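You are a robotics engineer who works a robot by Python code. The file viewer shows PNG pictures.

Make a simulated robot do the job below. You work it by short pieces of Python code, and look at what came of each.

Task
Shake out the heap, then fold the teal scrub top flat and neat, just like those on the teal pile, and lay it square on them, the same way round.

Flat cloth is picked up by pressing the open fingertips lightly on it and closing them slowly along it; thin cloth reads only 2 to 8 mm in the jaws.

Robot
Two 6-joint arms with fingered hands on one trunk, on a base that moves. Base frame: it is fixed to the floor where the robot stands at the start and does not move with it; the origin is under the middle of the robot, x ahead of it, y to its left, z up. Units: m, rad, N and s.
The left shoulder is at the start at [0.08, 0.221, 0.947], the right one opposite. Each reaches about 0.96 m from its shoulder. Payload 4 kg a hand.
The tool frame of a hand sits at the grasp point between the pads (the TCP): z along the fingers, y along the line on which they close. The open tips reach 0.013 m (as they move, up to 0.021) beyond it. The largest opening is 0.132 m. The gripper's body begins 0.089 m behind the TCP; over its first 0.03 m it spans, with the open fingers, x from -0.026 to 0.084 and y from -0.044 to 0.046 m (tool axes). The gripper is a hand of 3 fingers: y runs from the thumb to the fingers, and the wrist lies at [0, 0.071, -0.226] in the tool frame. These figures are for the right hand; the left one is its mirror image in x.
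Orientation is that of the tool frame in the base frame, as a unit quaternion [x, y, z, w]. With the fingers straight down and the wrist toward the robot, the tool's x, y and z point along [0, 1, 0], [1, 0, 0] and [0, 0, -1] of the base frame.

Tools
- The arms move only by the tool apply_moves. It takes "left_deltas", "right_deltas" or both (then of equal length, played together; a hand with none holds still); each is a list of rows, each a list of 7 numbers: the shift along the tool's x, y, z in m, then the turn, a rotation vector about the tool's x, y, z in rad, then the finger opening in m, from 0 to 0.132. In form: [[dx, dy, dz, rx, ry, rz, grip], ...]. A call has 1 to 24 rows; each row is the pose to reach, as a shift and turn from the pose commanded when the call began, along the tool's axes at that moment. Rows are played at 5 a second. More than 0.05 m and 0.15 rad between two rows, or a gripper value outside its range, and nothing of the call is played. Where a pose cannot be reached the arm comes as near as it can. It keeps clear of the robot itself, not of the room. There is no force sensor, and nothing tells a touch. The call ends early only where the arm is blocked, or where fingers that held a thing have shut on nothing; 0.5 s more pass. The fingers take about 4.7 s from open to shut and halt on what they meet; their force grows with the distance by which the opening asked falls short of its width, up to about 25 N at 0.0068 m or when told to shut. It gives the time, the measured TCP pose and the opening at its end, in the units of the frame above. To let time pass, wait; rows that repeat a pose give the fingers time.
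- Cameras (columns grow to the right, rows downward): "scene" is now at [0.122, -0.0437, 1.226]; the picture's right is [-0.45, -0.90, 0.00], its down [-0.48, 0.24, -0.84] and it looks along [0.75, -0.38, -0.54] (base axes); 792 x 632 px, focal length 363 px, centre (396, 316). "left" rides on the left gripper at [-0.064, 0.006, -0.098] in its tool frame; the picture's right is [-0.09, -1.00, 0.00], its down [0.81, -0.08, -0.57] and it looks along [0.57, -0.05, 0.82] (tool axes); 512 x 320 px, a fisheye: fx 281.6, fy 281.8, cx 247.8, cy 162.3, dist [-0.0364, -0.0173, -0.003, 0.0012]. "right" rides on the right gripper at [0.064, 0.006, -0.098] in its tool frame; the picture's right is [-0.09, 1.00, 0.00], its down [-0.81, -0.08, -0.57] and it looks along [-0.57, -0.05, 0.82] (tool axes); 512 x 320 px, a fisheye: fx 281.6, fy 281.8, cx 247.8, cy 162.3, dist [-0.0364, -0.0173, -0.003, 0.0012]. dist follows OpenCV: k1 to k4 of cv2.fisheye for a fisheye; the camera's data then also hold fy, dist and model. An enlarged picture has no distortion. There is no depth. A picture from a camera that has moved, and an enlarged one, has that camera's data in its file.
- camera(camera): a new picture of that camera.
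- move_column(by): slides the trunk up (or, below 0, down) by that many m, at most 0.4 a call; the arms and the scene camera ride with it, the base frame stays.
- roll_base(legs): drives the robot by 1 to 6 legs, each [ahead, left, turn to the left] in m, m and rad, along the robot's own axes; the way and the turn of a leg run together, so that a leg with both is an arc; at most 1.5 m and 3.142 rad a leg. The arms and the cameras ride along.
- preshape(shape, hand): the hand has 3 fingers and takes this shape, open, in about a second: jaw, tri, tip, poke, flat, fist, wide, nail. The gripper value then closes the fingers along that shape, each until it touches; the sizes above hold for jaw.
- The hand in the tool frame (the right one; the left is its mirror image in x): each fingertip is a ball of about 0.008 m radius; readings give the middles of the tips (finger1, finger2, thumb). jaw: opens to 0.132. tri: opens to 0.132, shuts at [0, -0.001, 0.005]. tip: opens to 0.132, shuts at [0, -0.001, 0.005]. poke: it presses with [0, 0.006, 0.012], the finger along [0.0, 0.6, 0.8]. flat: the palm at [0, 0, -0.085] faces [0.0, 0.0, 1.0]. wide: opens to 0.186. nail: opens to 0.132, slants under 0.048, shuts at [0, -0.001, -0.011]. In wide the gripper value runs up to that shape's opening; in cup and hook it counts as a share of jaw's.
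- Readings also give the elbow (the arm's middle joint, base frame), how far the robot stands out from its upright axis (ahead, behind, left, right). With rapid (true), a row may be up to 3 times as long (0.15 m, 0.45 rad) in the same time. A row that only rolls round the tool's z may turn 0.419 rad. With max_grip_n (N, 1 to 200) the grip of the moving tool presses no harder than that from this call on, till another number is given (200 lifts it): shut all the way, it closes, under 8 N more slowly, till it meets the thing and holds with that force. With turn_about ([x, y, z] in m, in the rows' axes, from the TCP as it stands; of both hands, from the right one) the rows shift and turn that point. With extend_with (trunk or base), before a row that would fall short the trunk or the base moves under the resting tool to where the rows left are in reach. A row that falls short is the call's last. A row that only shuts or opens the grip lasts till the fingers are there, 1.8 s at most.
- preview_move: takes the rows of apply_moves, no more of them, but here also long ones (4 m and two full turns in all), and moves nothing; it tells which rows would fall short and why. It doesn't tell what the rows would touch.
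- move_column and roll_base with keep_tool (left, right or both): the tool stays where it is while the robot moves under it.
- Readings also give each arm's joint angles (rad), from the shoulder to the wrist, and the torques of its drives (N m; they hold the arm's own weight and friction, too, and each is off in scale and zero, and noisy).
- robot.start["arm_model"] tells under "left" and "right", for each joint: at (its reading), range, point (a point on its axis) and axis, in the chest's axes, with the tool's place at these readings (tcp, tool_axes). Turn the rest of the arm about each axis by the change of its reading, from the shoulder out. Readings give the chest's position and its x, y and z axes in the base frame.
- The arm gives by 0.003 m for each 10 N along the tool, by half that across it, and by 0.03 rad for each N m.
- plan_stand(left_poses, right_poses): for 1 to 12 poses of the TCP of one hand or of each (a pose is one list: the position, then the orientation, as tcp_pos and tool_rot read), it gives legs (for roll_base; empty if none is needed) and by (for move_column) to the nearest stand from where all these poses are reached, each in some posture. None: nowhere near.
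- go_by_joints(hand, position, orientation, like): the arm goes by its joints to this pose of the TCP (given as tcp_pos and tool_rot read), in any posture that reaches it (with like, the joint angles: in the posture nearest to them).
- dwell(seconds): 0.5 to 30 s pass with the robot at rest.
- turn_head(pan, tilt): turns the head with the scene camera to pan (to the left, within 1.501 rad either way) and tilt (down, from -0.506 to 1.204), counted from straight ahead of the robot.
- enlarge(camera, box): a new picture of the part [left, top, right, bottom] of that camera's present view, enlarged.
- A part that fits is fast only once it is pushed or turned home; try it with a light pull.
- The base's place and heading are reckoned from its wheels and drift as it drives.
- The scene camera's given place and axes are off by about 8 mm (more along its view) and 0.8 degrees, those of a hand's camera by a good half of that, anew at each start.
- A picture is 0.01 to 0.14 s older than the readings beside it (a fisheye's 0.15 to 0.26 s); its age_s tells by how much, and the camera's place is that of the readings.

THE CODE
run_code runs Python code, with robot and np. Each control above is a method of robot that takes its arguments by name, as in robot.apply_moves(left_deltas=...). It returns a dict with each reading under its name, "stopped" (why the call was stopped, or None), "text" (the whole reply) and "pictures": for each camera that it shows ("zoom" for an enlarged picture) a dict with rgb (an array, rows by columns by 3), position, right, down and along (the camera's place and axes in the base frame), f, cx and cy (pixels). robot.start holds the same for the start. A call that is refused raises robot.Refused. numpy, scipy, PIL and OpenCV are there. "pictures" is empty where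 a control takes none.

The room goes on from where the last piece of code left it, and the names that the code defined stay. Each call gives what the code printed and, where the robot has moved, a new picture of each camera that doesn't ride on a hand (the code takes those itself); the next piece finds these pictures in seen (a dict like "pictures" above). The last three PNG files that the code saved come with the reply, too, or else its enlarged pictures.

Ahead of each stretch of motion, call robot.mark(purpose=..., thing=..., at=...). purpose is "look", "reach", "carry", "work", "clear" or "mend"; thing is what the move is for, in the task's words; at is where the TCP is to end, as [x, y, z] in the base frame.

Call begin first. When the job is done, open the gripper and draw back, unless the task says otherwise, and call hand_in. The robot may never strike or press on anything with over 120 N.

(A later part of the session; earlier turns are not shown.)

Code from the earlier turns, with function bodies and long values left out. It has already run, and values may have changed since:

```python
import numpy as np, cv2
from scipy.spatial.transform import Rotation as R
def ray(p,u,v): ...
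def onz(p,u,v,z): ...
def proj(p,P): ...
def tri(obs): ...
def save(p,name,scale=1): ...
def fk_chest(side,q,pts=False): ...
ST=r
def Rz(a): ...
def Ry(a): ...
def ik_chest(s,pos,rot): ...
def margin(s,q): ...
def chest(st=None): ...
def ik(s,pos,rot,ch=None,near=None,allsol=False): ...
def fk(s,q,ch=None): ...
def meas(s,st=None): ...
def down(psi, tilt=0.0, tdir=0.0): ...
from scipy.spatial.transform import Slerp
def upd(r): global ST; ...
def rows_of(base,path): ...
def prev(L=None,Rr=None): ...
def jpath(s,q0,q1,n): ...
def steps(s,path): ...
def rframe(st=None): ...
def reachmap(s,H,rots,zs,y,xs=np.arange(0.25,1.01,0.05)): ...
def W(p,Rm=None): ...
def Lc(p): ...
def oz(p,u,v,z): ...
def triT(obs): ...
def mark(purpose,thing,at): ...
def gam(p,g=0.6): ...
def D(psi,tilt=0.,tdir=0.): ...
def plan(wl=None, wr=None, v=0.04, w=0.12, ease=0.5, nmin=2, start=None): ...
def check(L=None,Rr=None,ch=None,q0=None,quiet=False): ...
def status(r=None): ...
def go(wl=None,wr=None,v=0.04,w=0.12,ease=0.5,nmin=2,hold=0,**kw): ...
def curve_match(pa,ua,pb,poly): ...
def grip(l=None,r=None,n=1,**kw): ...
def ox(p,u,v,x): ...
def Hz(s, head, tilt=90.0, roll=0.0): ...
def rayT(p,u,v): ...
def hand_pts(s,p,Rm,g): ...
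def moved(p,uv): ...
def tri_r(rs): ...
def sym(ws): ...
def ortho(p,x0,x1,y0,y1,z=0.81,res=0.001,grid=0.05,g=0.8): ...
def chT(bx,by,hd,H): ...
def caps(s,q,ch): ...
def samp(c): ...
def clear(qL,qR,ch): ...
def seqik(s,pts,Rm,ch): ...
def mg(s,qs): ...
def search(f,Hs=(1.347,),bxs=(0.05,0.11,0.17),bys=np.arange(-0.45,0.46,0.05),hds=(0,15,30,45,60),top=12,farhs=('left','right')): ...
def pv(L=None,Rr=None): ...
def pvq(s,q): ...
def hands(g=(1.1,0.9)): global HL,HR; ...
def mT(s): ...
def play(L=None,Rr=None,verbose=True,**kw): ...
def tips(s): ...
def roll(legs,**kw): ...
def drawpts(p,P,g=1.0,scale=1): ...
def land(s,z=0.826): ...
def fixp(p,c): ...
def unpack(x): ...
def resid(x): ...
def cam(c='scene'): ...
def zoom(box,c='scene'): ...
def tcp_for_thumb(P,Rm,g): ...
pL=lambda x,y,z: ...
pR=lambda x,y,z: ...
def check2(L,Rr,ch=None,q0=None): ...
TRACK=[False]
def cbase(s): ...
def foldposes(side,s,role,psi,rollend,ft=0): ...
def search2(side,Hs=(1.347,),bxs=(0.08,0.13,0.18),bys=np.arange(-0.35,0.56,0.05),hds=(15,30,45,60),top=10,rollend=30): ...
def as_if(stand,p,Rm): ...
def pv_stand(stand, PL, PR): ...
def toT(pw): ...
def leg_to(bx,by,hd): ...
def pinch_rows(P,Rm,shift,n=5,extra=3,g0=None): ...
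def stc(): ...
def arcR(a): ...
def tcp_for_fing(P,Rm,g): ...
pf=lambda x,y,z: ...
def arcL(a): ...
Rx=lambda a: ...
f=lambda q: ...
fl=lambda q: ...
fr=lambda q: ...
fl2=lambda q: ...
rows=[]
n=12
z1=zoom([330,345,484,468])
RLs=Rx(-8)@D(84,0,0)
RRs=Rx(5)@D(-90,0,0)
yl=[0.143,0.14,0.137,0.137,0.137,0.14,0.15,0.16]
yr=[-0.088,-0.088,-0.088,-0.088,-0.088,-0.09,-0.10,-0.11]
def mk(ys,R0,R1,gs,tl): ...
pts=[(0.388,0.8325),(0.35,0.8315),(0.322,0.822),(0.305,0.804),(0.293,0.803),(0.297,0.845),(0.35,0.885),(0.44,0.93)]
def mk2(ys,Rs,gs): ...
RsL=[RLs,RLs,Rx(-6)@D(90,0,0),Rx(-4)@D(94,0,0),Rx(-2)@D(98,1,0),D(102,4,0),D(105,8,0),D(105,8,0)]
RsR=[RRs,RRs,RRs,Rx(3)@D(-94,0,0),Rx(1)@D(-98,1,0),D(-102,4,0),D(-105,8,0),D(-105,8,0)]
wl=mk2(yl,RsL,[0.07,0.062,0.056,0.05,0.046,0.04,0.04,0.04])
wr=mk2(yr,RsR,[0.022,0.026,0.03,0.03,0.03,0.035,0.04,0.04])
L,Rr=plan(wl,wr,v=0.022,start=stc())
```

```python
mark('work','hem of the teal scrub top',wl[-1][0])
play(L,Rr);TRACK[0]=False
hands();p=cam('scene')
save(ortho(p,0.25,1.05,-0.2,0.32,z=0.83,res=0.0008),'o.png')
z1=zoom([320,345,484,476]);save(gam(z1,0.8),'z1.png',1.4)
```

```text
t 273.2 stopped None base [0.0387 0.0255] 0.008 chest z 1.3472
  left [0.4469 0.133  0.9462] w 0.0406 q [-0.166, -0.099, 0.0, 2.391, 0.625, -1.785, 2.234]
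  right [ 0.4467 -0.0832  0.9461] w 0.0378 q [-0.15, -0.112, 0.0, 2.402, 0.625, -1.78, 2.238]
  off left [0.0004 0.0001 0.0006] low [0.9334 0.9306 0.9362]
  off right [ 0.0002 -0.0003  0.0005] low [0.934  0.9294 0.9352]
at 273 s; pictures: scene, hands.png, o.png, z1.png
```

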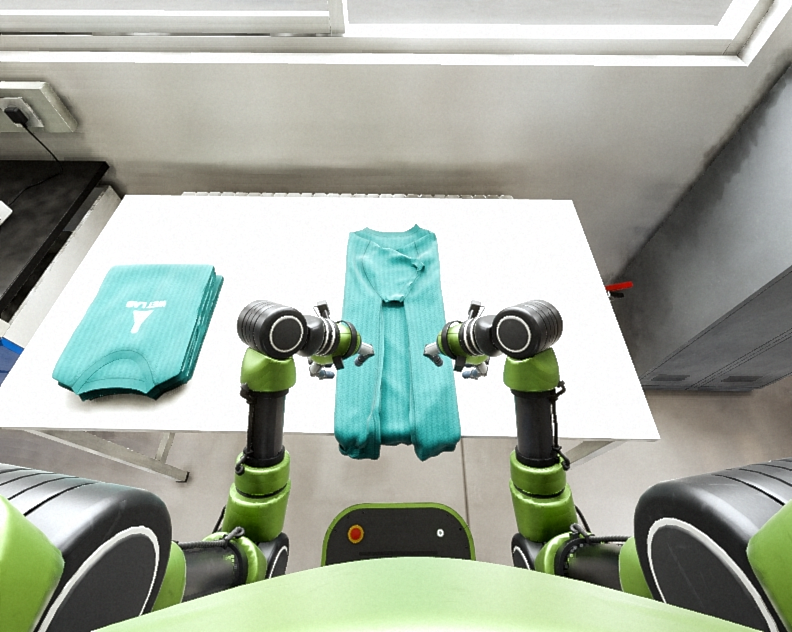

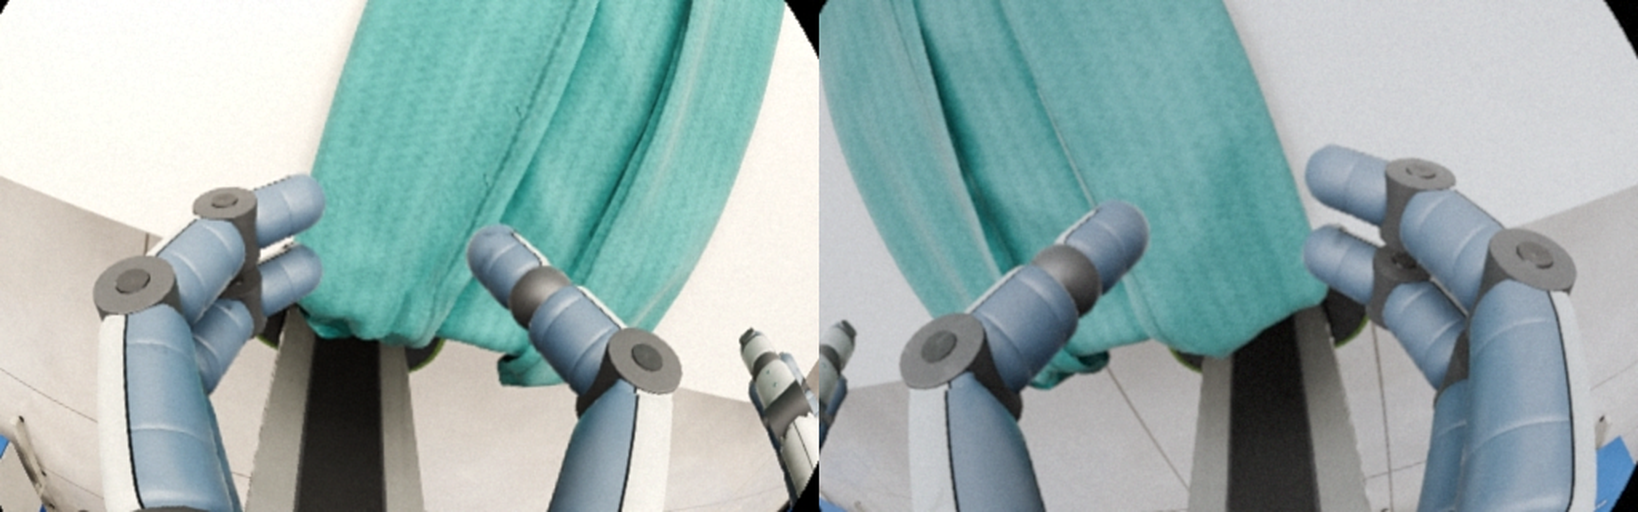

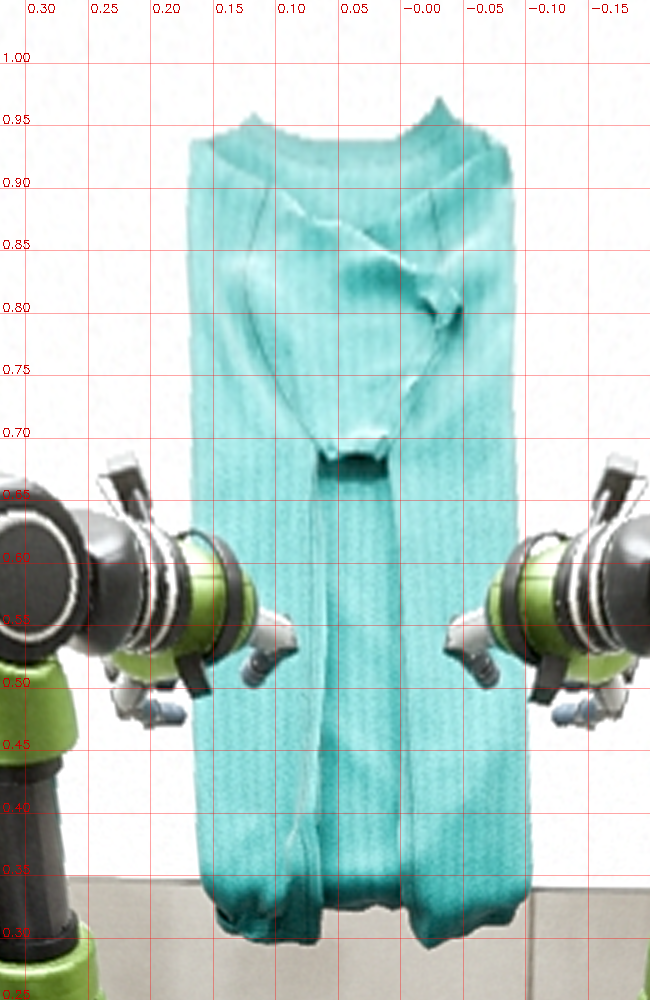

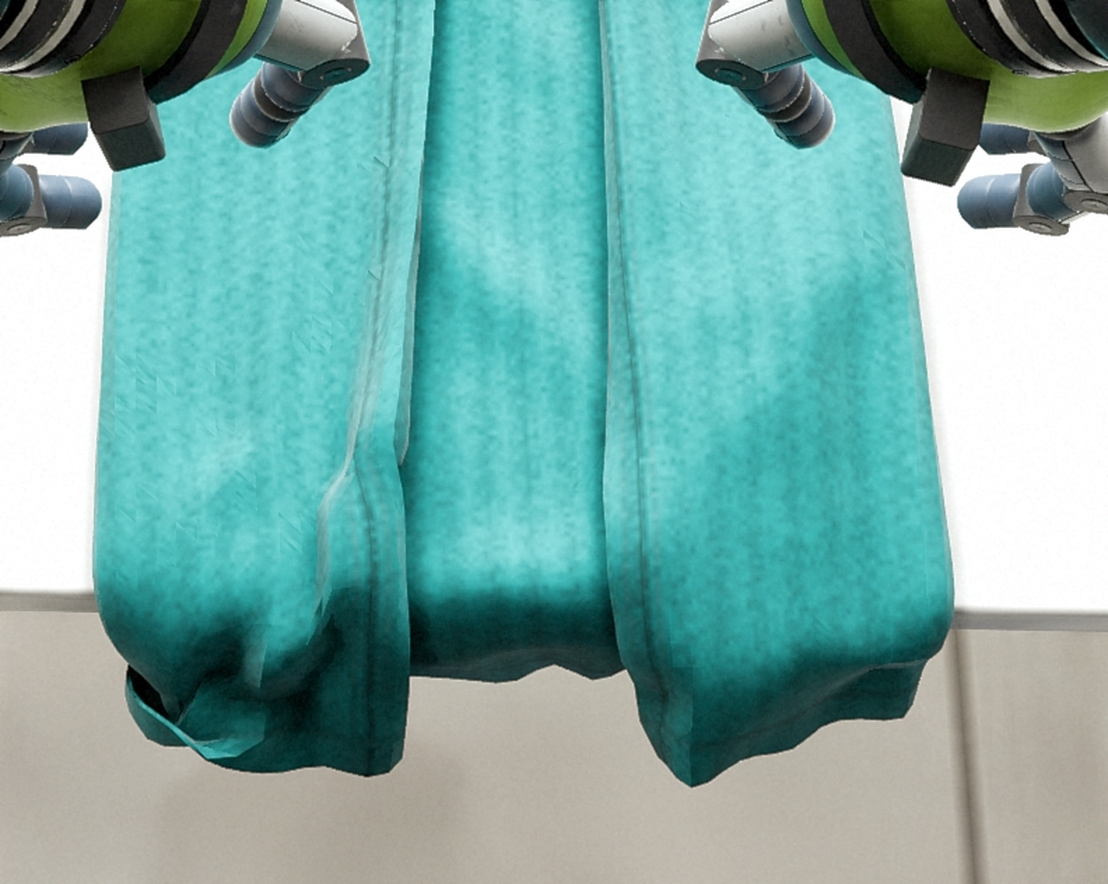

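```python
z1=zoom([335,205,455,301]);save(gam(z1,0.9),'z1.png',1.3)
z2=zoom([30,245,240,412])
save(ortho(z2,0.35,0.82,0.45,0.85,z=0.875,res=0.0005,g=0.9),'o.png')
save(ortho(z1,0.7,1.02,-0.13,0.21,z=0.828,res=0.0004,g=0.9),'o2.png')
```

```text
at 273 s; pictures: z1.png, o.png, o2.png
```

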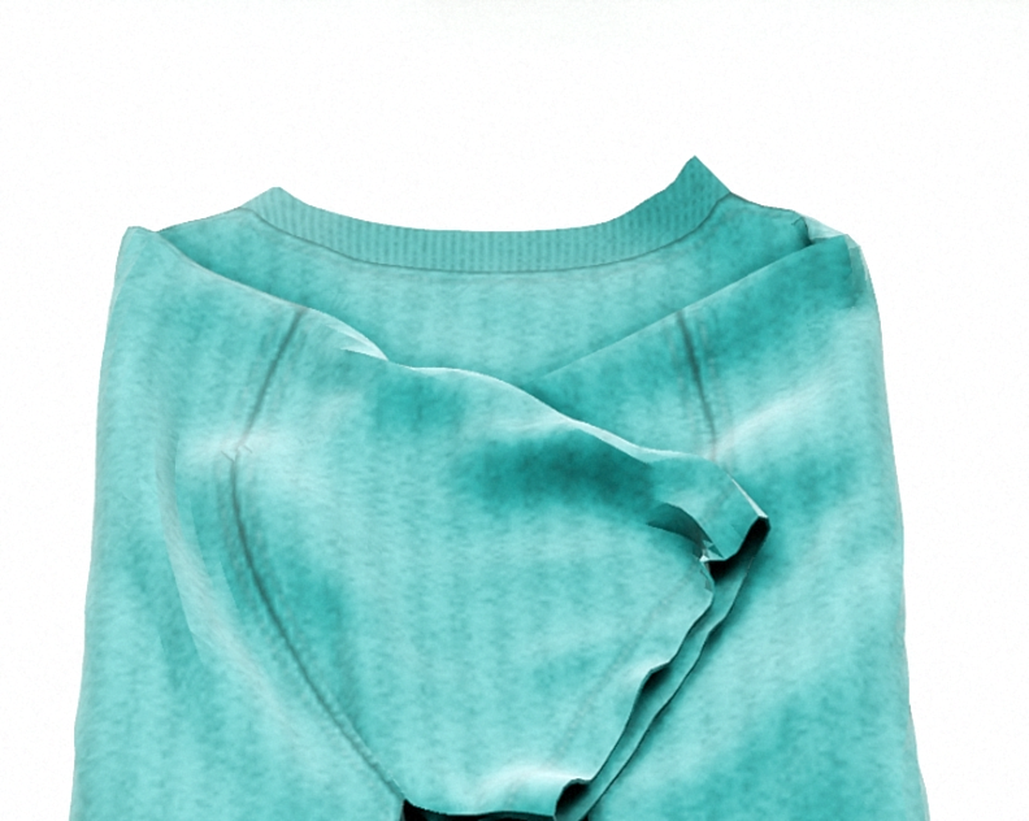

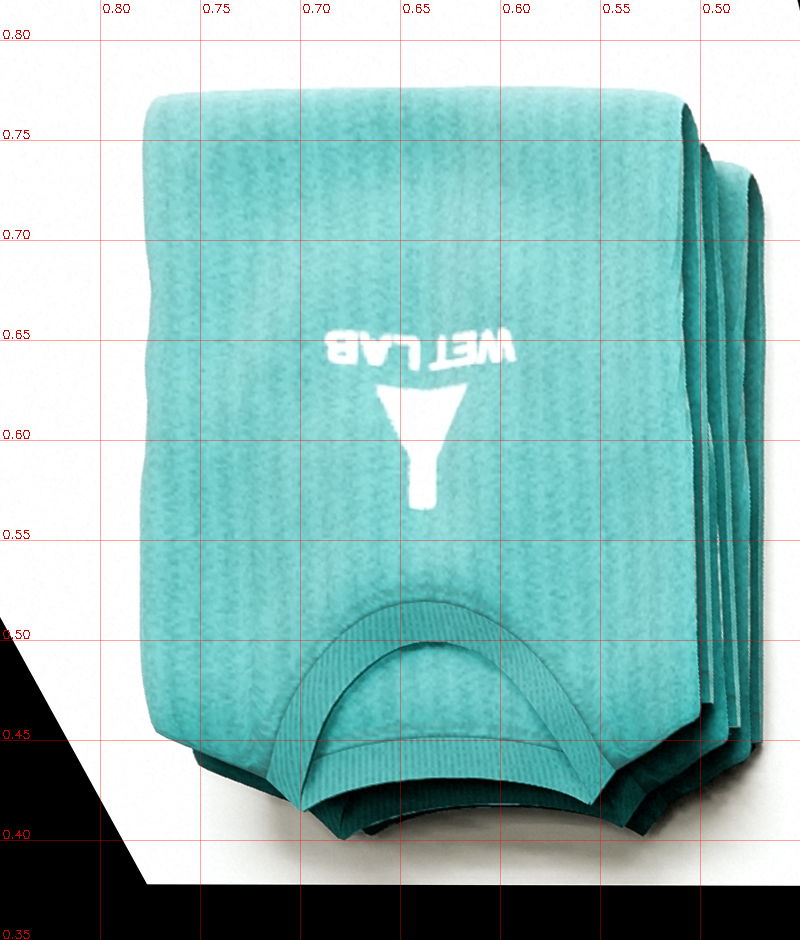

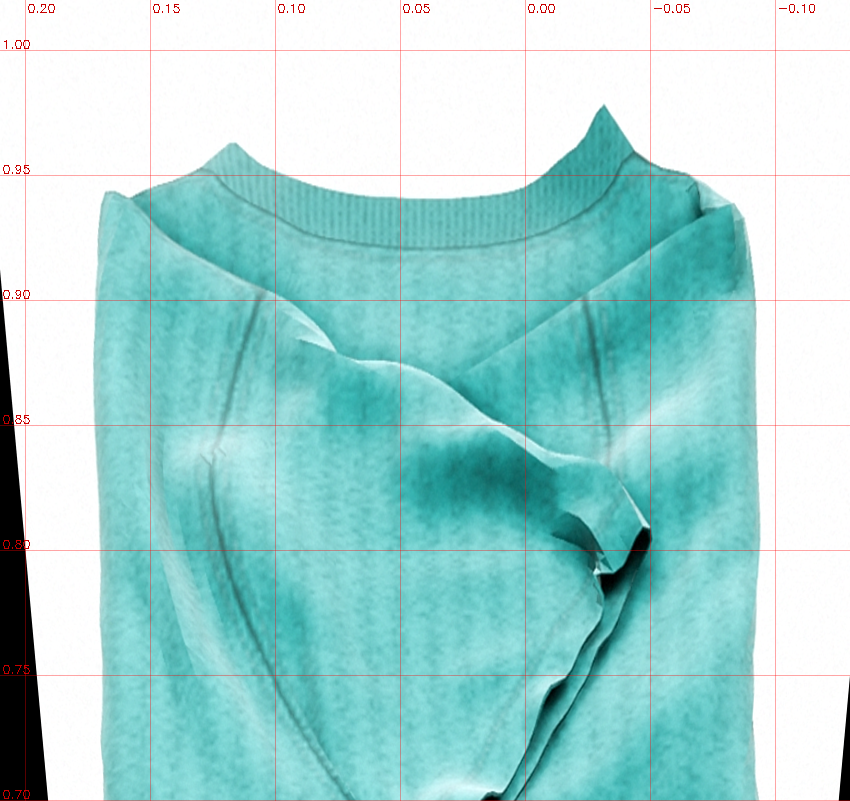

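```python
Ry=lambda a: R.from_euler('y',a,degrees=True).as_matrix()
def SG(s,yaw,pitch=0.,th=0.):
    # side grip: fingers forward, yawed inward, thumb below; th: turn about the table's y (hem going up and over)
    sg=1 if s=='left' else -1
    hd=-sg*yaw
    return Ry(th)@D(hd,90-pitch,hd)
print(SG('left',30))
print(Lc(cam('scene')['position']),ST['chest position'] if 'chest position' in ST else [k for k in ST])
```

```text
[[ 0.5    0.     0.866]
 [ 0.866 -0.    -0.5  ]
 [ 0.     1.    -0.   ]]
[0.1366 0.0289 1.6007] [0.0242, -0.3946, 1.3472]
at 273 s; pictures: none, as the robot has not moved
```

```python
def trial(bx,H,yaw,pitch,xe,the):
    ch=chT(bx,0.035,0,H)
    y=0.035+0.112
    way=[([0.29,y+0.02,0.825],0),([0.333,y,0.825],0),([0.32,y,0.90],15),([0.33,y,1.0],40),([0.38,y,1.10],60),([0.50,y,1.10],75),([xe-0.08,y,0.99],the-10),([xe,y,0.86],the)]
    pts=[np.array(w[0]) for w in way];Rs=[SG('left',yaw,pitch,w[1]) for w in way]
    out=[];q=np.array([0,-0.3,0,2.2,1.3,-1.0,0.5])
    for p_,R_ in zip(pts,Rs):
        q2=ik('left',*W(p_,R_),ch,near=q)
        if q2 is None: out.append(None)
        else: q=q2;out.append(q2)
    return out
for bx in (0.04,-0.03,-0.08):
  for yaw in (30,45,55):
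    o=trial(bx,1.347,yaw,10,0.66,95)
    print(bx,yaw,[None if q is None else round(margin('left',q),2) for q in o])
    if all(q is not None for q in o):
        print(np.round(np.array(o),2))
```

```text
0.04 30 [np.float64(0.11), np.float64(0.24), np.float64(0.07), None, None, np.float64(0.53), np.float64(1.07), None]
0.04 45 [np.float64(0.31), np.float64(0.35), np.float64(0.12), None, np.float64(0.04), np.float64(0.24), np.float64(0.2), None]
0.04 55 [np.float64(0.4), np.float64(0.45), np.float64(0.18), None, np.float64(0.12), np.float64(0.25), np.float64(0.22), None]
-0.03 30 [np.float64(0.31), np.float64(0.42), np.float64(0.13), None, np.float64(0.19), np.float64(0.2), np.float64(0.14), None]
-0.03 45 [np.float64(0.44), np.float64(0.51), np.float64(0.21), np.float64(0.05), np.float64(0.26), np.float64(0.25), np.float64(0.21), None]
-0.03 55 [np.float64(0.52), np.float64(0.56), np.float64(0.28), np.float64(0.15), np.float64(0.33), np.float64(0.27), np.float64(0.24), None]
-0.08 30 [np.float64(0.44), np.float64(0.53), np.float64(0.2), np.float64(0.07), np.float64(0.35), np.float64(0.2), np.float64(0.14), None]
-0.08 45 [np.float64(0.53), np.float64(0.58), np.float64(0.29), np.float64(0.18), np.float64(0.39), np.float64(0.26), np.float64(0.21), None]
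-0.08 55 [np.float64(0.58), np.float64(0.63), np.float64(0.37), np.float64(0.28), np.float64(0.37), np.float64(0.28), np.float64(0.2), None]
at 273 s; pictures: none, as the robot has not moved
```

```python
for H in (1.347,1.27):
  ch=chT(0,0.035,0,H)
  for yaw in (30,45,60):
    o=[]
    for th in (70,85,100,115,130):
        q=None
        for x in np.arange(0.85,0.3,-0.01):
            q=ik('left',*W([x,0.147,0.86],SG('left',yaw,10,th)),ch,near=np.array([0,0.7,0,0.8,0.5,-1.6,0.5]))
            if q is not None: break
        Rm=SG('left',yaw,10,th)
        o.append((th,round(float(x),2),None if q is None else round(float(q[5]),2),round(float(np.degrees(np.arcsin(-Rm[2,2]))))))
    print(H,yaw,o)
```

```text
1.347 30 [(70, 0.7, -0.69, 59), (85, 0.64, -0.92, 60), (100, 0.58, -1.17, 54), (115, 0.52, -1.41, 44), (130, 0.46, -1.66, 33)]
1.347 45 [(70, 0.67, -0.83, 46), (85, 0.62, -1.05, 45), (100, 0.56, -1.27, 41), (115, 0.51, -1.5, 34), (130, 0.46, -1.74, 25)]
1.347 60 [(70, 0.63, -0.99, 31), (85, 0.59, -1.19, 30), (100, 0.54, -1.41, 27), (115, 0.5, -1.62, 22), (130, 0.46, -1.84, 15)]
1.27 30 [(70, 0.72, -0.69, 59), (85, 0.67, -0.93, 60), (100, 0.61, -1.17, 54), (115, 0.56, -1.41, 44), (130, 0.51, -1.66, 33)]
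1.27 45 [(70, 0.7, -0.83, 46), (85, 0.65, -1.05, 45), (100, 0.6, -1.28, 41), (115, 0.55, -1.51, 34), (130, 0.51, -1.74, 25)]
1.27 60 [(70, 0.67, -0.99, 31), (85, 0.63, -1.19, 30), (100, 0.59, -1.41, 27), (115, 0.55, -1.62, 22), (130, 0.52, -1.84, 15)]
at 273 s; pictures: none, as the robot has not moved
```

```python
g=0.03
def lowtip_tcp(P,Rm,g):
    t=np.array([Rm@[a,g/2+0.008,0.005] for a in (0.012,-0.012)]+[Rm@[0,-g/2-0.008,0.004]]);i=t[:,2].argmin()
    return np.array(P,float)+[0,0,0.008]-t[i],t-t[i]
for psi,tl in ((120,15),(120,25),(135,15),(135,25),(150,15),(150,25)):
    Rm=D(psi,tl,-15)
    P,t=lowtip_tcp([0,0.153,0.8235],Rm,g)
    for x in np.arange(0.95,0.7,-0.005):
        q=ik('left',*W(P+[x,0,0],Rm),chest(),near=np.array(ST['left_joint angles']))
        if q is not None: break
    print(psi,tl,round(x,3),np.round(q,2),np.round(t,3).tolist())
```

```text
120 15 0.84 [-0.05  0.99  0.    0.31 -0.85  0.89  2.93] [[0.0, 0.0, 0.0], [0.02, 0.012, 0.004], [0.032, -0.033, 0.012]]
120 25 0.865 [-0.04  0.93  0.    0.38 -0.79  1.03  2.81] [[0.0, 0.0, 0.0], [0.019, 0.012, 0.007], [0.029, -0.033, 0.018]]
135 15 0.85 [-0.06  0.99  0.    0.31 -0.63  0.92  3.  ] [[0.0, 0.0, 0.0], [0.017, 0.017, 0.003], [0.039, -0.024, 0.013]]
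135 25 0.875 [-0.05  0.95  0.    0.33 -0.6   1.08  2.91] [[0.0, 0.0, 0.0], [0.016, 0.017, 0.005], [0.036, -0.023, 0.02]]
150 15 0.855 [-0.08  0.93  0.    0.42  2.73 -0.94 -0.07] [[0.0, 0.0, 0.0], [0.012, 0.021, 0.002], [0.044, -0.012, 0.013]]
150 25 0.88 [-0.06  0.91  0.    0.41  2.74 -1.11 -0.11] [[0.0, 0.0, 0.0], [0.011, 0.021, 0.003], [0.041, -0.011, 0.021]]
at 273 s; pictures: none, as the robot has not moved
```

```python
RLd=D(112,24,-15);RRd=D(-112,24,15);g=0.03
fl=lambda q:(lowtip_tcp(q,RLd,g)[0],RLd,g)
fr=lambda q:(lowtip_tcp(q,RRd,g)[0],RRd,g)
wl=[fl([0.72,0.150,0.895]),fl([0.795,0.148,0.855]),fl([0.80,0.148,0.836])]
wr=[fr([0.72,-0.072,0.895]),fr([0.795,-0.069,0.855]),fr([0.80,-0.069,0.836])]
L,Rr=plan(wl,wr,v=0.04)
print(len(L),check2(L,Rr))
L2,R2=plan(wl+[fl([0.80,0.148,0.8235]),fl([0.845,0.148,0.8235])],wr+[fr([0.80,-0.069,0.8235]),fr([0.845,-0.069,0.8235])],v=0.02)
print(check2(L2,R2))
```

```text
left rows 11 bad [] margin 0.24 maxdq 2.41 elbow z 1.01 q [-0.05  0.61  0.    1.03  2.25 -0.98 -0.37]
right rows 11 bad [] margin 0.03 maxdq 2.53 elbow z 1.00 q [-0.08  0.6   0.    1.04 -0.84  0.98  2.77]
  clearance arms/trunk [0.0842 0.0122]
11 False
left rows 25 bad [] margin 0.21 maxdq 2.39 elbow z 1.00 q [-0.05  0.82  0.    0.6   2.25 -0.99 -0.37]
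right rows 25 bad [] margin 0.02 maxdq 2.52 elbow z 1.00 q [-0.08  0.81  0.    0.63 -0.85  0.98  2.77]
  clearance arms/trunk [0.0822 0.012 ]
False
at 273 s; pictures: none, as the robot has not moved
```

```python
for r_ in L: print(np.round(Lc(r_[0]),3),[np.round(q,2).tolist() for q in ik('left',r_[0],r_[1],allsol=True)])
print([j['range'] for j in robot.start['arm_model']['left']['joints']] if 'joints' in robot.start['arm_model']['left'] else robot.start['arm_model']['left'])
```

```text
[0.473 0.133 0.946] [[-0.15, -0.05, 0.0, 2.32, 2.1, -0.75, -0.17], [-0.15, -0.05, 0.0, 2.32, -1.04, 0.75, 2.97]]
[0.506 0.134 0.945] [[-0.13, 0.01, 0.0, 2.25, 2.12, -0.77, -0.2], [-0.13, 0.01, 0.0, 2.25, -1.02, 0.77, 2.94]]
[0.545 0.134 0.943] [[-0.11, 0.08, 0.0, 2.15, 2.14, -0.8, -0.23], [-0.11, 0.08, 0.0, 2.15, -1.0, 0.8, 2.91]]
[0.587 0.134 0.939] [[-0.09, 0.14, 0.0, 2.04, 2.16, -0.84, -0.27], [-0.09, 0.14, 0.0, 2.04, -0.98, 0.84, 2.88]]
[0.628 0.134 0.935] [[-0.08, 0.21, 0.0, 1.92, 2.18, -0.88, -0.3], [-0.08, 0.21, 0.0, 1.92, -0.96, 0.88, 2.85]]
[0.668 0.134 0.929] [[-0.07, 0.27, 0.0, 1.8, 2.21, -0.91, -0.32], [-0.07, 0.27, 0.0, 1.8, -0.93, 0.91, 2.82]]
[0.707 0.134 0.923] [[-0.06, 0.34, 0.0, 1.67, 2.23, -0.95, -0.35], [-0.06, 0.34, 0.0, 1.67, -0.91, 0.95, 2.79]]
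[0.746 0.134 0.915] [[-0.05, 0.41, 0.0, 1.51, 2.25, -0.98, -0.37], [-0.05, 0.41, 0.0, 1.51, -0.89, 0.98, 2.78]]
[0.786 0.133 0.899] [[-0.05, 0.51, 0.0, 1.3, 2.25, -0.98, -0.37], [-0.05, 0.51, 0.0, 1.3, -0.89, 0.98, 2.77]]
[0.809 0.132 0.88 ] [[-0.05, 0.58, 0.0, 1.14, 2.25, -0.98, -0.37], [-0.05, 0.58, 0.0, 1.14, -0.89, 0.98, 2.77]]
[0.816 0.132 0.858] [[-0.05, 0.61, 0.0, 1.03, 2.25, -0.98, -0.37], [-0.05, 0.61, 0.0, 1.03, -0.89, 0.98, 2.77]]
{'at': [-0.00035, 0.6463, 0.0, 0.97756, -0.00017, -1.81951, -0.00017], 'range': [[-1.8675, 1.8675], [-1.15192, 2.16421], [0.0, 0.0], [0.03491, 2.56563], [-2.86234, 2.86234], [-2.00713, 2.00713], [-3.00197, 3.00197]], 'point': [[0.0765, 0.2208, 0.104], [0.0768, 0.2208, 0.0004], [0.1449, 0.2208, -0.0892], [0.3339, 0.2207, -0.2752], [0.4453, 0.2207, -0.307], [0.6775, 0.2206, -0.2939], [0.6641, 0.2206, -0.3626]], 'axis': [[-0.0033, 0.0, 1.0], [-0.0003, -1.0, 0.0], [0.0, 0.0, 0.0], [-0.0003, -1.0, 0.0], [-0.9984, 0.0003, -0.0564], [-0.0003, -1.0, -0.0001], [0.1911, -0.0002, 0.9816]], 'slides': [False, False, False, False, False, False, False], 'tcp': [0.725, 0.2206, -0.5255], 'tool_axes': [[0.0004, 1.0, 0.0001], [0.8748, -0.0004, 0.4845], [0.4845, -0.0001, -0.8748]]}
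at 273 s; pictures: none, as the robot has not moved
```

```python
Ry=lambda a: R.from_euler('y',a).as_matrix()
RyD=lambda a: R.from_euler('y',a,degrees=True).as_matrix()
import types
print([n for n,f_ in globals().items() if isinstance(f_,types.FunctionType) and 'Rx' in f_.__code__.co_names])
print(ik('left',*meas('left')[:2],allsol=True),ST['left_joint angles'])
def SG(s,yaw,pitch=0.,th=0.):
    sg=1 if s=='left' else -1
    hd=-sg*yaw
    return RyD(th)@D(hd,90-pitch,hd)
for bx in (0.04,-0.03,-0.10):
  for yaw in (30,45,55):
    o=trial(bx,1.347,yaw,10,0.66,85)
    print(bx,yaw,[None if q is None else round(float(margin('left',q)),2) for q in o])
    if bx==0.04 or yaw==45: print(np.round(np.array([q for q in o if q is not None]),2))
for H in (1.347,1.27):
  ch=chT(0,0.035,0,H)
  for yaw in (30,45,60):
    o=[]
    for th in (70,85,100,115,130):
        q=None
        for x in np.arange(0.85,0.3,-0.01):
            q=ik('left',*W([x,0.147,0.86],SG('left',yaw,10,th)),ch,near=np.array([0,0.7,0,0.8,0.5,-1.6,0.5]))
            if q is not None: break
        o.append((th,round(float(x),2),None if q is None else round(float(q[5]),2)))
    print(H,yaw,o)
```

```text
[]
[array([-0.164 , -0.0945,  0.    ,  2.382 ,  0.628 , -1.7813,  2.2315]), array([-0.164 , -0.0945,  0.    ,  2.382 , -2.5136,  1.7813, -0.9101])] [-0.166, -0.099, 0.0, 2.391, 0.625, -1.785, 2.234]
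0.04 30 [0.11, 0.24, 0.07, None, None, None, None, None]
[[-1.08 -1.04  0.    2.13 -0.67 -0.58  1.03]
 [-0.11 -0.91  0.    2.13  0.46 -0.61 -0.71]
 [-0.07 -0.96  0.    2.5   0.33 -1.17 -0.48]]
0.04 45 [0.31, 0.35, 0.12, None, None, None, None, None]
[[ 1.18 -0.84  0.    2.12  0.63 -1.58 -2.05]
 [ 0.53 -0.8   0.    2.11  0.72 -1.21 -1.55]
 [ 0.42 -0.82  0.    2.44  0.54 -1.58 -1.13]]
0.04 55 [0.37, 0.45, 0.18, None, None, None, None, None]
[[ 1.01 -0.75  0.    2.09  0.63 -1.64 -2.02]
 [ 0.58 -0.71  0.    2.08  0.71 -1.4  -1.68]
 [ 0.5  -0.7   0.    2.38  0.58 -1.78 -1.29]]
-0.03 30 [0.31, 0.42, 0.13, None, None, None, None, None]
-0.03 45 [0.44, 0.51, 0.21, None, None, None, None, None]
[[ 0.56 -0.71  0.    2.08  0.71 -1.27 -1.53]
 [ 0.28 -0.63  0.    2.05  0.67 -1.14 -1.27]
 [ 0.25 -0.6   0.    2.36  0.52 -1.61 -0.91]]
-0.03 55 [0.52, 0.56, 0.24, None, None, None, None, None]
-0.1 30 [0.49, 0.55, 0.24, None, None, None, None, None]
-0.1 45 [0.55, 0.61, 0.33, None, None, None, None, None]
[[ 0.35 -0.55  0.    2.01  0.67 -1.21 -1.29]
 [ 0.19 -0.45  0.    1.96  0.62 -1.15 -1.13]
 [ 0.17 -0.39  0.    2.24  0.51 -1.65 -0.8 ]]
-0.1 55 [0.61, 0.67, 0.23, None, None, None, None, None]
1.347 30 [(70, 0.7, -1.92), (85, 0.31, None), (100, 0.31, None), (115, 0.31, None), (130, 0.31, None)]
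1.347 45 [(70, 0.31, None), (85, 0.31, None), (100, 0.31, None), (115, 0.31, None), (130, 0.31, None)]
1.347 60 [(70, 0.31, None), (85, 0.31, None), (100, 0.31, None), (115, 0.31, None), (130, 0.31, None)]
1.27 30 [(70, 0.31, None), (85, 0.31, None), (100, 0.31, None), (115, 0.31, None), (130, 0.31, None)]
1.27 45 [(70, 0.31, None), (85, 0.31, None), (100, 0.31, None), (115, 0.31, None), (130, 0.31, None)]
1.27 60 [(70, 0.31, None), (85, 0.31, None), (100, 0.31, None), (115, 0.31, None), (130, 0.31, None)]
at 273 s; pictures: none, as the robot has not moved
```

```python
def SG(s,yaw,pitch=0.,th=0.,up=1):
    # up=1: fingers on top (thumb below); up=-1: thumb on top
    sg=1 if s=='left' else -1
    hd=-sg*yaw
    M=D(hd,90-pitch,hd)
    if up<0: M=M@Rz(np.pi)
    return RyD(th)@M
def dense(way,n=5):
    out=[]
    for a,b_ in zip(way[:-1],way[1:]):
        for i in range(n): out.append(np.array(a)+(np.array(b_)-np.array(a))*i/n)
    return out+[np.array(way[-1])]
def trial2(bx,H,yaw,pitch,up,xe,the,bx2=None):
    y=0.147;bx2=bx if bx2 is None else bx2
    way=[[0.29,0.825,0,bx],[0.333,0.825,0,bx],[0.33,0.90,12,bx],[0.35,1.0,25,bx],[0.40,1.08,35,bx],[0.40+max(0.1,bx2-bx),1.08,45,bx2],[xe-0.08,0.99,the-15,bx2],[xe,0.86,the,bx2]]
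    pts=dense(way);best=None
    ch=chT(bx,0.035,0,H)
    for q0 in ik('left',*W([pts[0][0],y,pts[0][1]],SG('left',yaw,pitch,0,up)),ch,allsol=True):
        q=q0;mm=9;ok=True;tr=9;qs=[q0]
        for x,z,th,b_ in pts[1:]:
            ch=chT(b_,0.035,0,H)
            q2=ik('left',*W([x,y,z],SG('left',yaw,pitch,th,up)),ch,near=q)
            if q2 is None or np.abs(q2-q).max()>0.7: ok=False;break
            q=q2;mm=min(mm,margin('left',q));qs.append(q)
        if ok and (best is None or mm>best[0]): best=(mm,q0,q,qs)
    return best
res=[]
for up in (-1,1):
 for yaw in (0,15,30,45,60,75):
  for pitch in (0,15,30):
   for bx in (0.04,-0.06,-0.16):
    for H in (1.347,1.2):
     for the in (60,75,90):
      b_=trial2(bx,H,yaw,pitch,up,0.78,the-pitch,bx2=0.12)
      if b_: res.append((up,yaw,pitch,bx,H,the,round(float(b_[0]),2),np.round(b_[1],2).tolist(),np.round(b_[2],2).tolist()))
print(len(res))
for r_ in sorted(res,key=lambda r_:(-r_[5],-r_[6]))[:45]: print(r_)
```

```text
118
(-1, 60, 30, -0.16, 1.347, 90, 0.52, [0.34, -0.25, 0.0, 1.64, -1.36, 1.42, -1.78], [0.16, 0.59, 0.0, 0.88, -1.9, 1.27, -0.65])
(-1, 60, 15, -0.16, 1.347, 90, 0.43, [0.36, -0.19, 0.0, 1.4, -1.1, 1.58, -1.97], [0.17, 0.5, 0.0, 0.99, -1.9, 1.15, -0.43])
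(-1, 75, 30, -0.16, 1.2, 90, 0.41, [0.35, -0.12, 0.0, 1.95, -1.38, 1.61, -1.3], [0.19, 0.67, 0.0, 1.02, -1.71, 1.49, -0.43])
(-1, 75, 15, -0.16, 1.2, 90, 0.39, [0.37, -0.13, 0.0, 1.78, -1.12, 1.63, -1.45], [0.21, 0.54, 0.0, 1.19, -1.74, 1.31, -0.15])
(-1, 45, 15, -0.16, 1.347, 90, 0.35, [0.28, -0.34, 0.0, 1.51, -0.95, 1.32, -2.16], [0.11, 0.42, 0.0, 1.25, -2.24, 1.1, -0.21])
(-1, 45, 30, -0.16, 1.347, 90, 0.35, [0.25, -0.4, 0.0, 1.75, -1.25, 1.1, -1.91], [0.1, 0.47, 0.0, 1.2, -2.21, 1.18, -0.4])
(-1, 45, 0, -0.16, 1.347, 90, 0.33, [0.23, -0.23, 0.0, 1.21, -0.71, 1.59, -2.35], [0.1, 0.37, 0.0, 1.33, -2.37, 1.03, 0.03])
(-1, 75, 0, -0.16, 1.2, 90, 0.33, [0.33, -0.11, 0.0, 1.59, -0.87, 1.69, -1.6], [0.21, 0.4, 0.0, 1.41, -1.92, 1.14, 0.2])
(-1, 60, 30, -0.16, 1.2, 90, 0.31, [0.34, -0.28, 0.0, 2.1, -1.44, 1.35, -1.36], [0.16, 0.59, 0.0, 1.31, -1.99, 1.43, -0.24])
(-1, 60, 0, -0.16, 1.2, 90, 0.3, [0.32, -0.27, 0.0, 1.73, -0.85, 1.49, -1.79], [0.17, 0.42, 0.0, 1.54, -2.2, 1.23, 0.28])
(-1, 60, 15, -0.16, 1.2, 90, 0.29, [0.36, -0.29, 0.0, 1.93, -1.14, 1.4, -1.58], [0.17, 0.51, 0.0, 1.4, -2.04, 1.32, -0.01])
(-1, 60, 15, -0.06, 1.347, 90, 0.26, [0.55, -0.41, 0.0, 1.56, -1.18, 1.77, -1.94], [0.17, 0.5, 0.0, 0.99, -1.9, 1.15, -0.43])
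(-1, 60, 30, -0.06, 1.347, 90, 0.26, [0.52, -0.48, 0.0, 1.8, -1.4, 1.61, -1.82], [0.16, 0.59, 0.0, 0.88, -1.9, 1.27, -0.65])
(-1, 30, 30, -0.16, 1.347, 90, 0.22, [0.04, -0.51, 0.0, 1.82, -0.94, 0.71, -2.23], [0.01, 0.41, 0.0, 1.38, -2.56, 1.14, -0.18])
(-1, 60, 0, -0.16, 1.347, 90, 0.22, [0.32, -0.09, 0.0, 1.09, -0.87, 1.79, -2.14], [0.17, 0.39, 0.0, 1.17, -2.03, 1.01, -0.12])
(-1, 75, 15, -0.06, 1.2, 90, 0.22, [0.51, -0.37, 0.0, 1.99, -1.11, 1.78, -1.42], [0.21, 0.54, 0.0, 1.19, -1.74, 1.31, -0.15])
(-1, 30, 15, -0.16, 1.347, 90, 0.21, [0.06, -0.45, 0.0, 1.58, -0.61, 1.04, -2.53], [0.02, 0.39, 0.0, 1.4, -2.6, 1.11, -0.04])
(-1, 75, 30, -0.06, 1.2, 90, 0.21, [0.49, -0.37, 0.0, 2.17, -1.34, 1.75, -1.31], [0.19, 0.67, 0.0, 1.02, -1.71, 1.49, -0.43])
(-1, 75, 15, -0.16, 1.347, 90, 0.2, [0.37, -0.03, 0.0, 1.24, 1.96, -1.81, 1.28], [0.21, 0.7, 0.0, 0.47, 1.57, -1.26, 2.4])
(-1, 75, 0, -0.06, 1.2, 90, 0.18, [0.47, -0.36, 0.0, 1.8, -0.88, 1.81, -1.54], [0.21, 0.4, 0.0, 1.41, -1.92, 1.14, 0.2])
(-1, 30, 0, -0.16, 1.347, 90, 0.15, [0.02, -0.32, 0.0, 1.29, -0.41, 1.4, -2.69], [0.01, 0.37, 0.0, 1.44, -2.69, 1.08, 0.12])
(-1, 45, 30, -0.16, 1.2, 90, 0.14, [0.25, -0.44, 0.0, 2.21, -1.48, 1.02, -1.45], [0.1, 0.55, 0.0, 1.51, -2.29, 1.43, -0.09])
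(-1, 45, 0, -0.16, 1.2, 90, 0.13, [0.23, -0.41, 0.0, 1.83, -0.75, 1.26, -2.06], [0.1, 0.46, 0.0, 1.64, -2.47, 1.33, 0.31])
(-1, 45, 15, -0.16, 1.2, 90, 0.11, [0.28, -0.45, 0.0, 2.04, -1.08, 1.1, -1.79], [0.11, 0.5, 0.0, 1.56, -2.35, 1.36, 0.09])
(-1, 60, 0, -0.06, 1.347, 90, 0.1, [0.5, -0.31, 0.0, 1.28, -0.95, 1.93, -2.07], [0.17, 0.39, 0.0, 1.17, -2.03, 1.01, -0.12])
(-1, 45, 30, -0.06, 1.347, 90, 0.09, [0.46, -0.63, 0.0, 1.87, -1.29, 1.33, -1.96], [0.1, 0.47, 0.0, 1.2, -2.21, 1.18, -0.4])
(-1, 45, 0, -0.06, 1.347, 90, 0.08, [0.42, -0.44, 0.0, 1.36, -0.81, 1.75, -2.29], [0.1, 0.37, 0.0, 1.33, -2.37, 1.03, 0.03])
(-1, 45, 15, -0.06, 1.347, 90, 0.08, [0.5, -0.55, 0.0, 1.64, -1.05, 1.55, -2.13], [0.11, 0.42, 0.0, 1.25, -2.24, 1.1, -0.21])
(-1, 75, 15, -0.06, 1.347, 90, 0.08, [0.51, -0.27, 0.0, 1.46, 1.91, -1.95, 1.32], [0.21, 0.7, 0.0, 0.47, 1.57, -1.26, 2.4])
(-1, 0, 0, -0.16, 1.347, 90, 0.07, [-0.64, -0.31, 0.0, 1.28, -2.67, -1.43, -0.52], [-0.21, 0.41, 0.0, 1.46, -0.15, -1.18, -2.93])
(-1, 0, 15, -0.16, 1.347, 90, 0.06, [-0.67, -0.43, 0.0, 1.58, -2.45, -1.08, -0.7], [-0.21, 0.41, 0.0, 1.46, -0.15, -1.18, -2.93])
(-1, 60, 15, -0.06, 1.2, 90, 0.03, [0.55, -0.54, 0.0, 2.09, -1.13, 1.61, -1.58], [0.17, 0.51, 0.0, 1.4, -2.04, 1.32, -0.01])
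(-1, 60, 30, -0.06, 1.2, 90, 0.02, [0.52, -0.55, 0.0, 2.27, -1.4, 1.54, -1.42], [0.16, 0.59, 0.0, 1.31, -1.99, 1.43, -0.24])
(-1, 0, 30, -0.16, 1.347, 90, 0.01, [-0.65, -0.49, 0.0, 1.81, -2.12, -0.78, -0.99], [-0.21, 0.41, 0.0, 1.46, -0.15, -1.18, -2.93])
(-1, 30, 0, -0.16, 1.2, 90, 0.01, [0.02, -0.52, 0.0, 1.9, -0.48, 1.02, -2.5], [0.01, 0.49, 0.0, 1.69, -2.74, 1.43, 0.29])
(-1, 30, 30, -0.16, 1.2, 90, 0.01, [0.04, -0.57, 0.0, 2.29, -1.46, 0.55, -1.59], [0.01, 0.53, 0.0, 1.63, -2.62, 1.46, 0.03])
(-1, 60, 0, -0.06, 1.2, 90, 0.01, [0.5, -0.51, 0.0, 1.89, -0.87, 1.67, -1.73], [0.17, 0.42, 0.0, 1.54, -2.2, 1.23, 0.28])
(-1, 75, 0, -0.16, 1.347, 90, 0.01, [0.33, 0.09, 0.0, 0.89, -0.99, 1.99, -2.01], [0.21, 0.45, 0.0, 0.91, -1.68, 1.04, -0.3])
(-1, 60, 30, -0.16, 1.347, 75, 0.52, [0.34, -0.25, 0.0, 1.64, -1.36, 1.42, -1.78], [0.17, 0.47, 0.0, 1.05, -1.79, 1.23, -0.86])
(-1, 60, 15, -0.16, 1.347, 75, 0.43, [0.36, -0.19, 0.0, 1.4, -1.1, 1.58, -1.97], [0.18, 0.41, 0.0, 1.08, -1.74, 1.1, -0.7])
(-1, 75, 30, -0.16, 1.2, 75, 0.41, [0.35, -0.12, 0.0, 1.95, -1.38, 1.61, -1.3], [0.19, 0.6, 0.0, 1.14, -1.65, 1.47, -0.63])
(-1, 75, 15, -0.16, 1.2, 75, 0.39, [0.37, -0.13, 0.0, 1.78, -1.12, 1.63, -1.45], [0.22, 0.5, 0.0, 1.23, -1.61, 1.28, -0.42])
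(-1, 45, 15, -0.16, 1.347, 75, 0.35, [0.28, -0.34, 0.0, 1.51, -0.95, 1.32, -2.16], [0.12, 0.31, 0.0, 1.37, -2.08, 0.96, -0.47])
(-1, 45, 30, -0.16, 1.347, 75, 0.35, [0.25, -0.4, 0.0, 1.75, -1.25, 1.1, -1.91], [0.11, 0.34, 0.0, 1.35, -2.09, 1.06, -0.62])
(-1, 45, 0, -0.16, 1.347, 75, 0.33, [0.23, -0.23, 0.0, 1.21, -0.71, 1.59, -2.35], [0.11, 0.25, 0.0, 1.43, -2.18, 0.85, -0.24])
at 273 s; pictures: none, as the robot has not moved
```

```python
RLd=D(112,24,-15);RRd=D(-112,24,15);g=0.03
fl=lambda q:(lowtip_tcp(q,RLd,g)[0],RLd,g)
fr=lambda q:(lowtip_tcp(q,RRd,g)[0],RRd,g)
wl=[fl([0.72,0.150,0.895]),fl([0.797,0.148,0.855]),fl([0.803,0.148,0.836])]
wr=[fr([0.72,-0.072,0.895]),fr([0.797,-0.069,0.855]),fr([0.803,-0.069,0.836])]
L,Rr=plan(wl,wr,v=0.04)
print(len(L),check2(L,Rr))
L2,R2=plan(wl+[fl([0.803,0.148,0.8235]),fl([0.845,0.148,0.8235])],wr+[fr([0.803,-0.069,0.8235]),fr([0.845,-0.069,0.8235])],v=0.02)
print(check2(L2,R2))
```

```text
left rows 11 bad [] margin 0.24 maxdq 0.21 elbow z 1.01 q [-0.05  0.62  0.    1.01  0.85 -1.04  1.65]
right rows 11 bad [] margin 0.23 maxdq 0.21 elbow z 1.00 q [-0.08  0.61  0.    1.02  0.82 -1.01  1.69]
  clearance arms/trunk [0.0907 0.0122]
11 True
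left rows 24 bad [] margin 0.21 maxdq 0.19 elbow z 1.00 q [-0.05  0.82  0.    0.6   0.96 -0.92  1.45]
right rows 24 bad [] margin 0.20 maxdq 0.18 elbow z 1.00 q [-0.08  0.81  0.    0.63  0.94 -0.89  1.5 ]
  clearance arms/trunk [0.0907 0.012 ]
True
at 273 s; pictures: none, as the robot has not moved
```

```python
mark('reach','side folds of the teal scrub top',wl[-1][0])
play(L,Rr,verbose=False)
go([fl([0.803,0.148,0.8236])],[fr([0.803,-0.069,0.8233])],v=0.006,nmin=3);TRACK[0]=True
mark('work','teal scrub top',fl([0.841,0.148,0.8236])[0])
go([fl([0.841,0.148,0.8236])],[fr([0.841,-0.069,0.8233])],v=0.01,start=stc()) if False else None
L,Rr=plan([fl([0.841,0.148,0.8236])],[fr([0.841,-0.069,0.8233])],v=0.01,start=stc());assert check2(L,Rr);play(L,Rr)
hands();p=cam('scene')
save(ortho(p,0.25,1.05,-0.2,0.32,z=0.83,res=0.0008),'o.png')
z1=zoom([320,345,484,476]);save(gam(z1,0.8),'z1.png',1.4)
```

```text
left rows 3 bad [] margin 0.96 maxdq 0.03 elbow z 1.06 q [-0.05  0.61  0.    0.99  0.86 -1.02  1.62]
right rows 3 bad [] margin 0.97 maxdq 0.03 elbow z 1.06 q [-0.08  0.6   0.    1.    0.84 -0.99  1.66]
t 277.2 stopped None base [0.0387 0.0255] 0.008 chest z 1.3473
  left [0.8185 0.1318 0.8464] w 0.0296 q [-0.052, 0.6, 0.0, 1.016, 0.855, -1.028, 1.634]
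  right [ 0.8192 -0.0533  0.8461] w 0.032 q [-0.086, 0.597, 0.0, 1.023, 0.824, -0.991, 1.681]
  off left [-0.0003 -0.0004  0.0007] low [0.8318 0.8246 0.8401]
  off right [ 0.0004 -0.0001  0.0007] low [0.8315 0.8243 0.84  ]
left rows 4 bad [] margin 0.65 maxdq 0.09 elbow z 1.07 q [-0.05  0.78  0.    0.68  0.94 -0.94  1.49]
right rows 4 bad [] margin 0.67 maxdq 0.09 elbow z 1.07 q [-0.08  0.77  0.    0.7   0.91 -0.91  1.53]
  clearance arms/trunk [0.0907 0.0709]
t 278.7 stopped None base [0.0387 0.0255] 0.008 chest z 1.3472
  left [0.8566 0.1312 0.8462] w 0.03 q [-0.051, 0.771, 0.0, 0.712, 0.918, -0.951, 1.517]
  right [ 0.857  -0.0531  0.8464] w 0.0316 q [-0.08, 0.759, 0.0, 0.735, 0.892, -0.916, 1.564]
  off left [-0.0002 -0.0011  0.0005] low [0.8316 0.8241 0.8398]
  off right [0.0002 0.0001 0.001 ] low [0.8318 0.8247 0.8403]
at 279 s; pictures: scene, hands.png, o.png, z1.png
```

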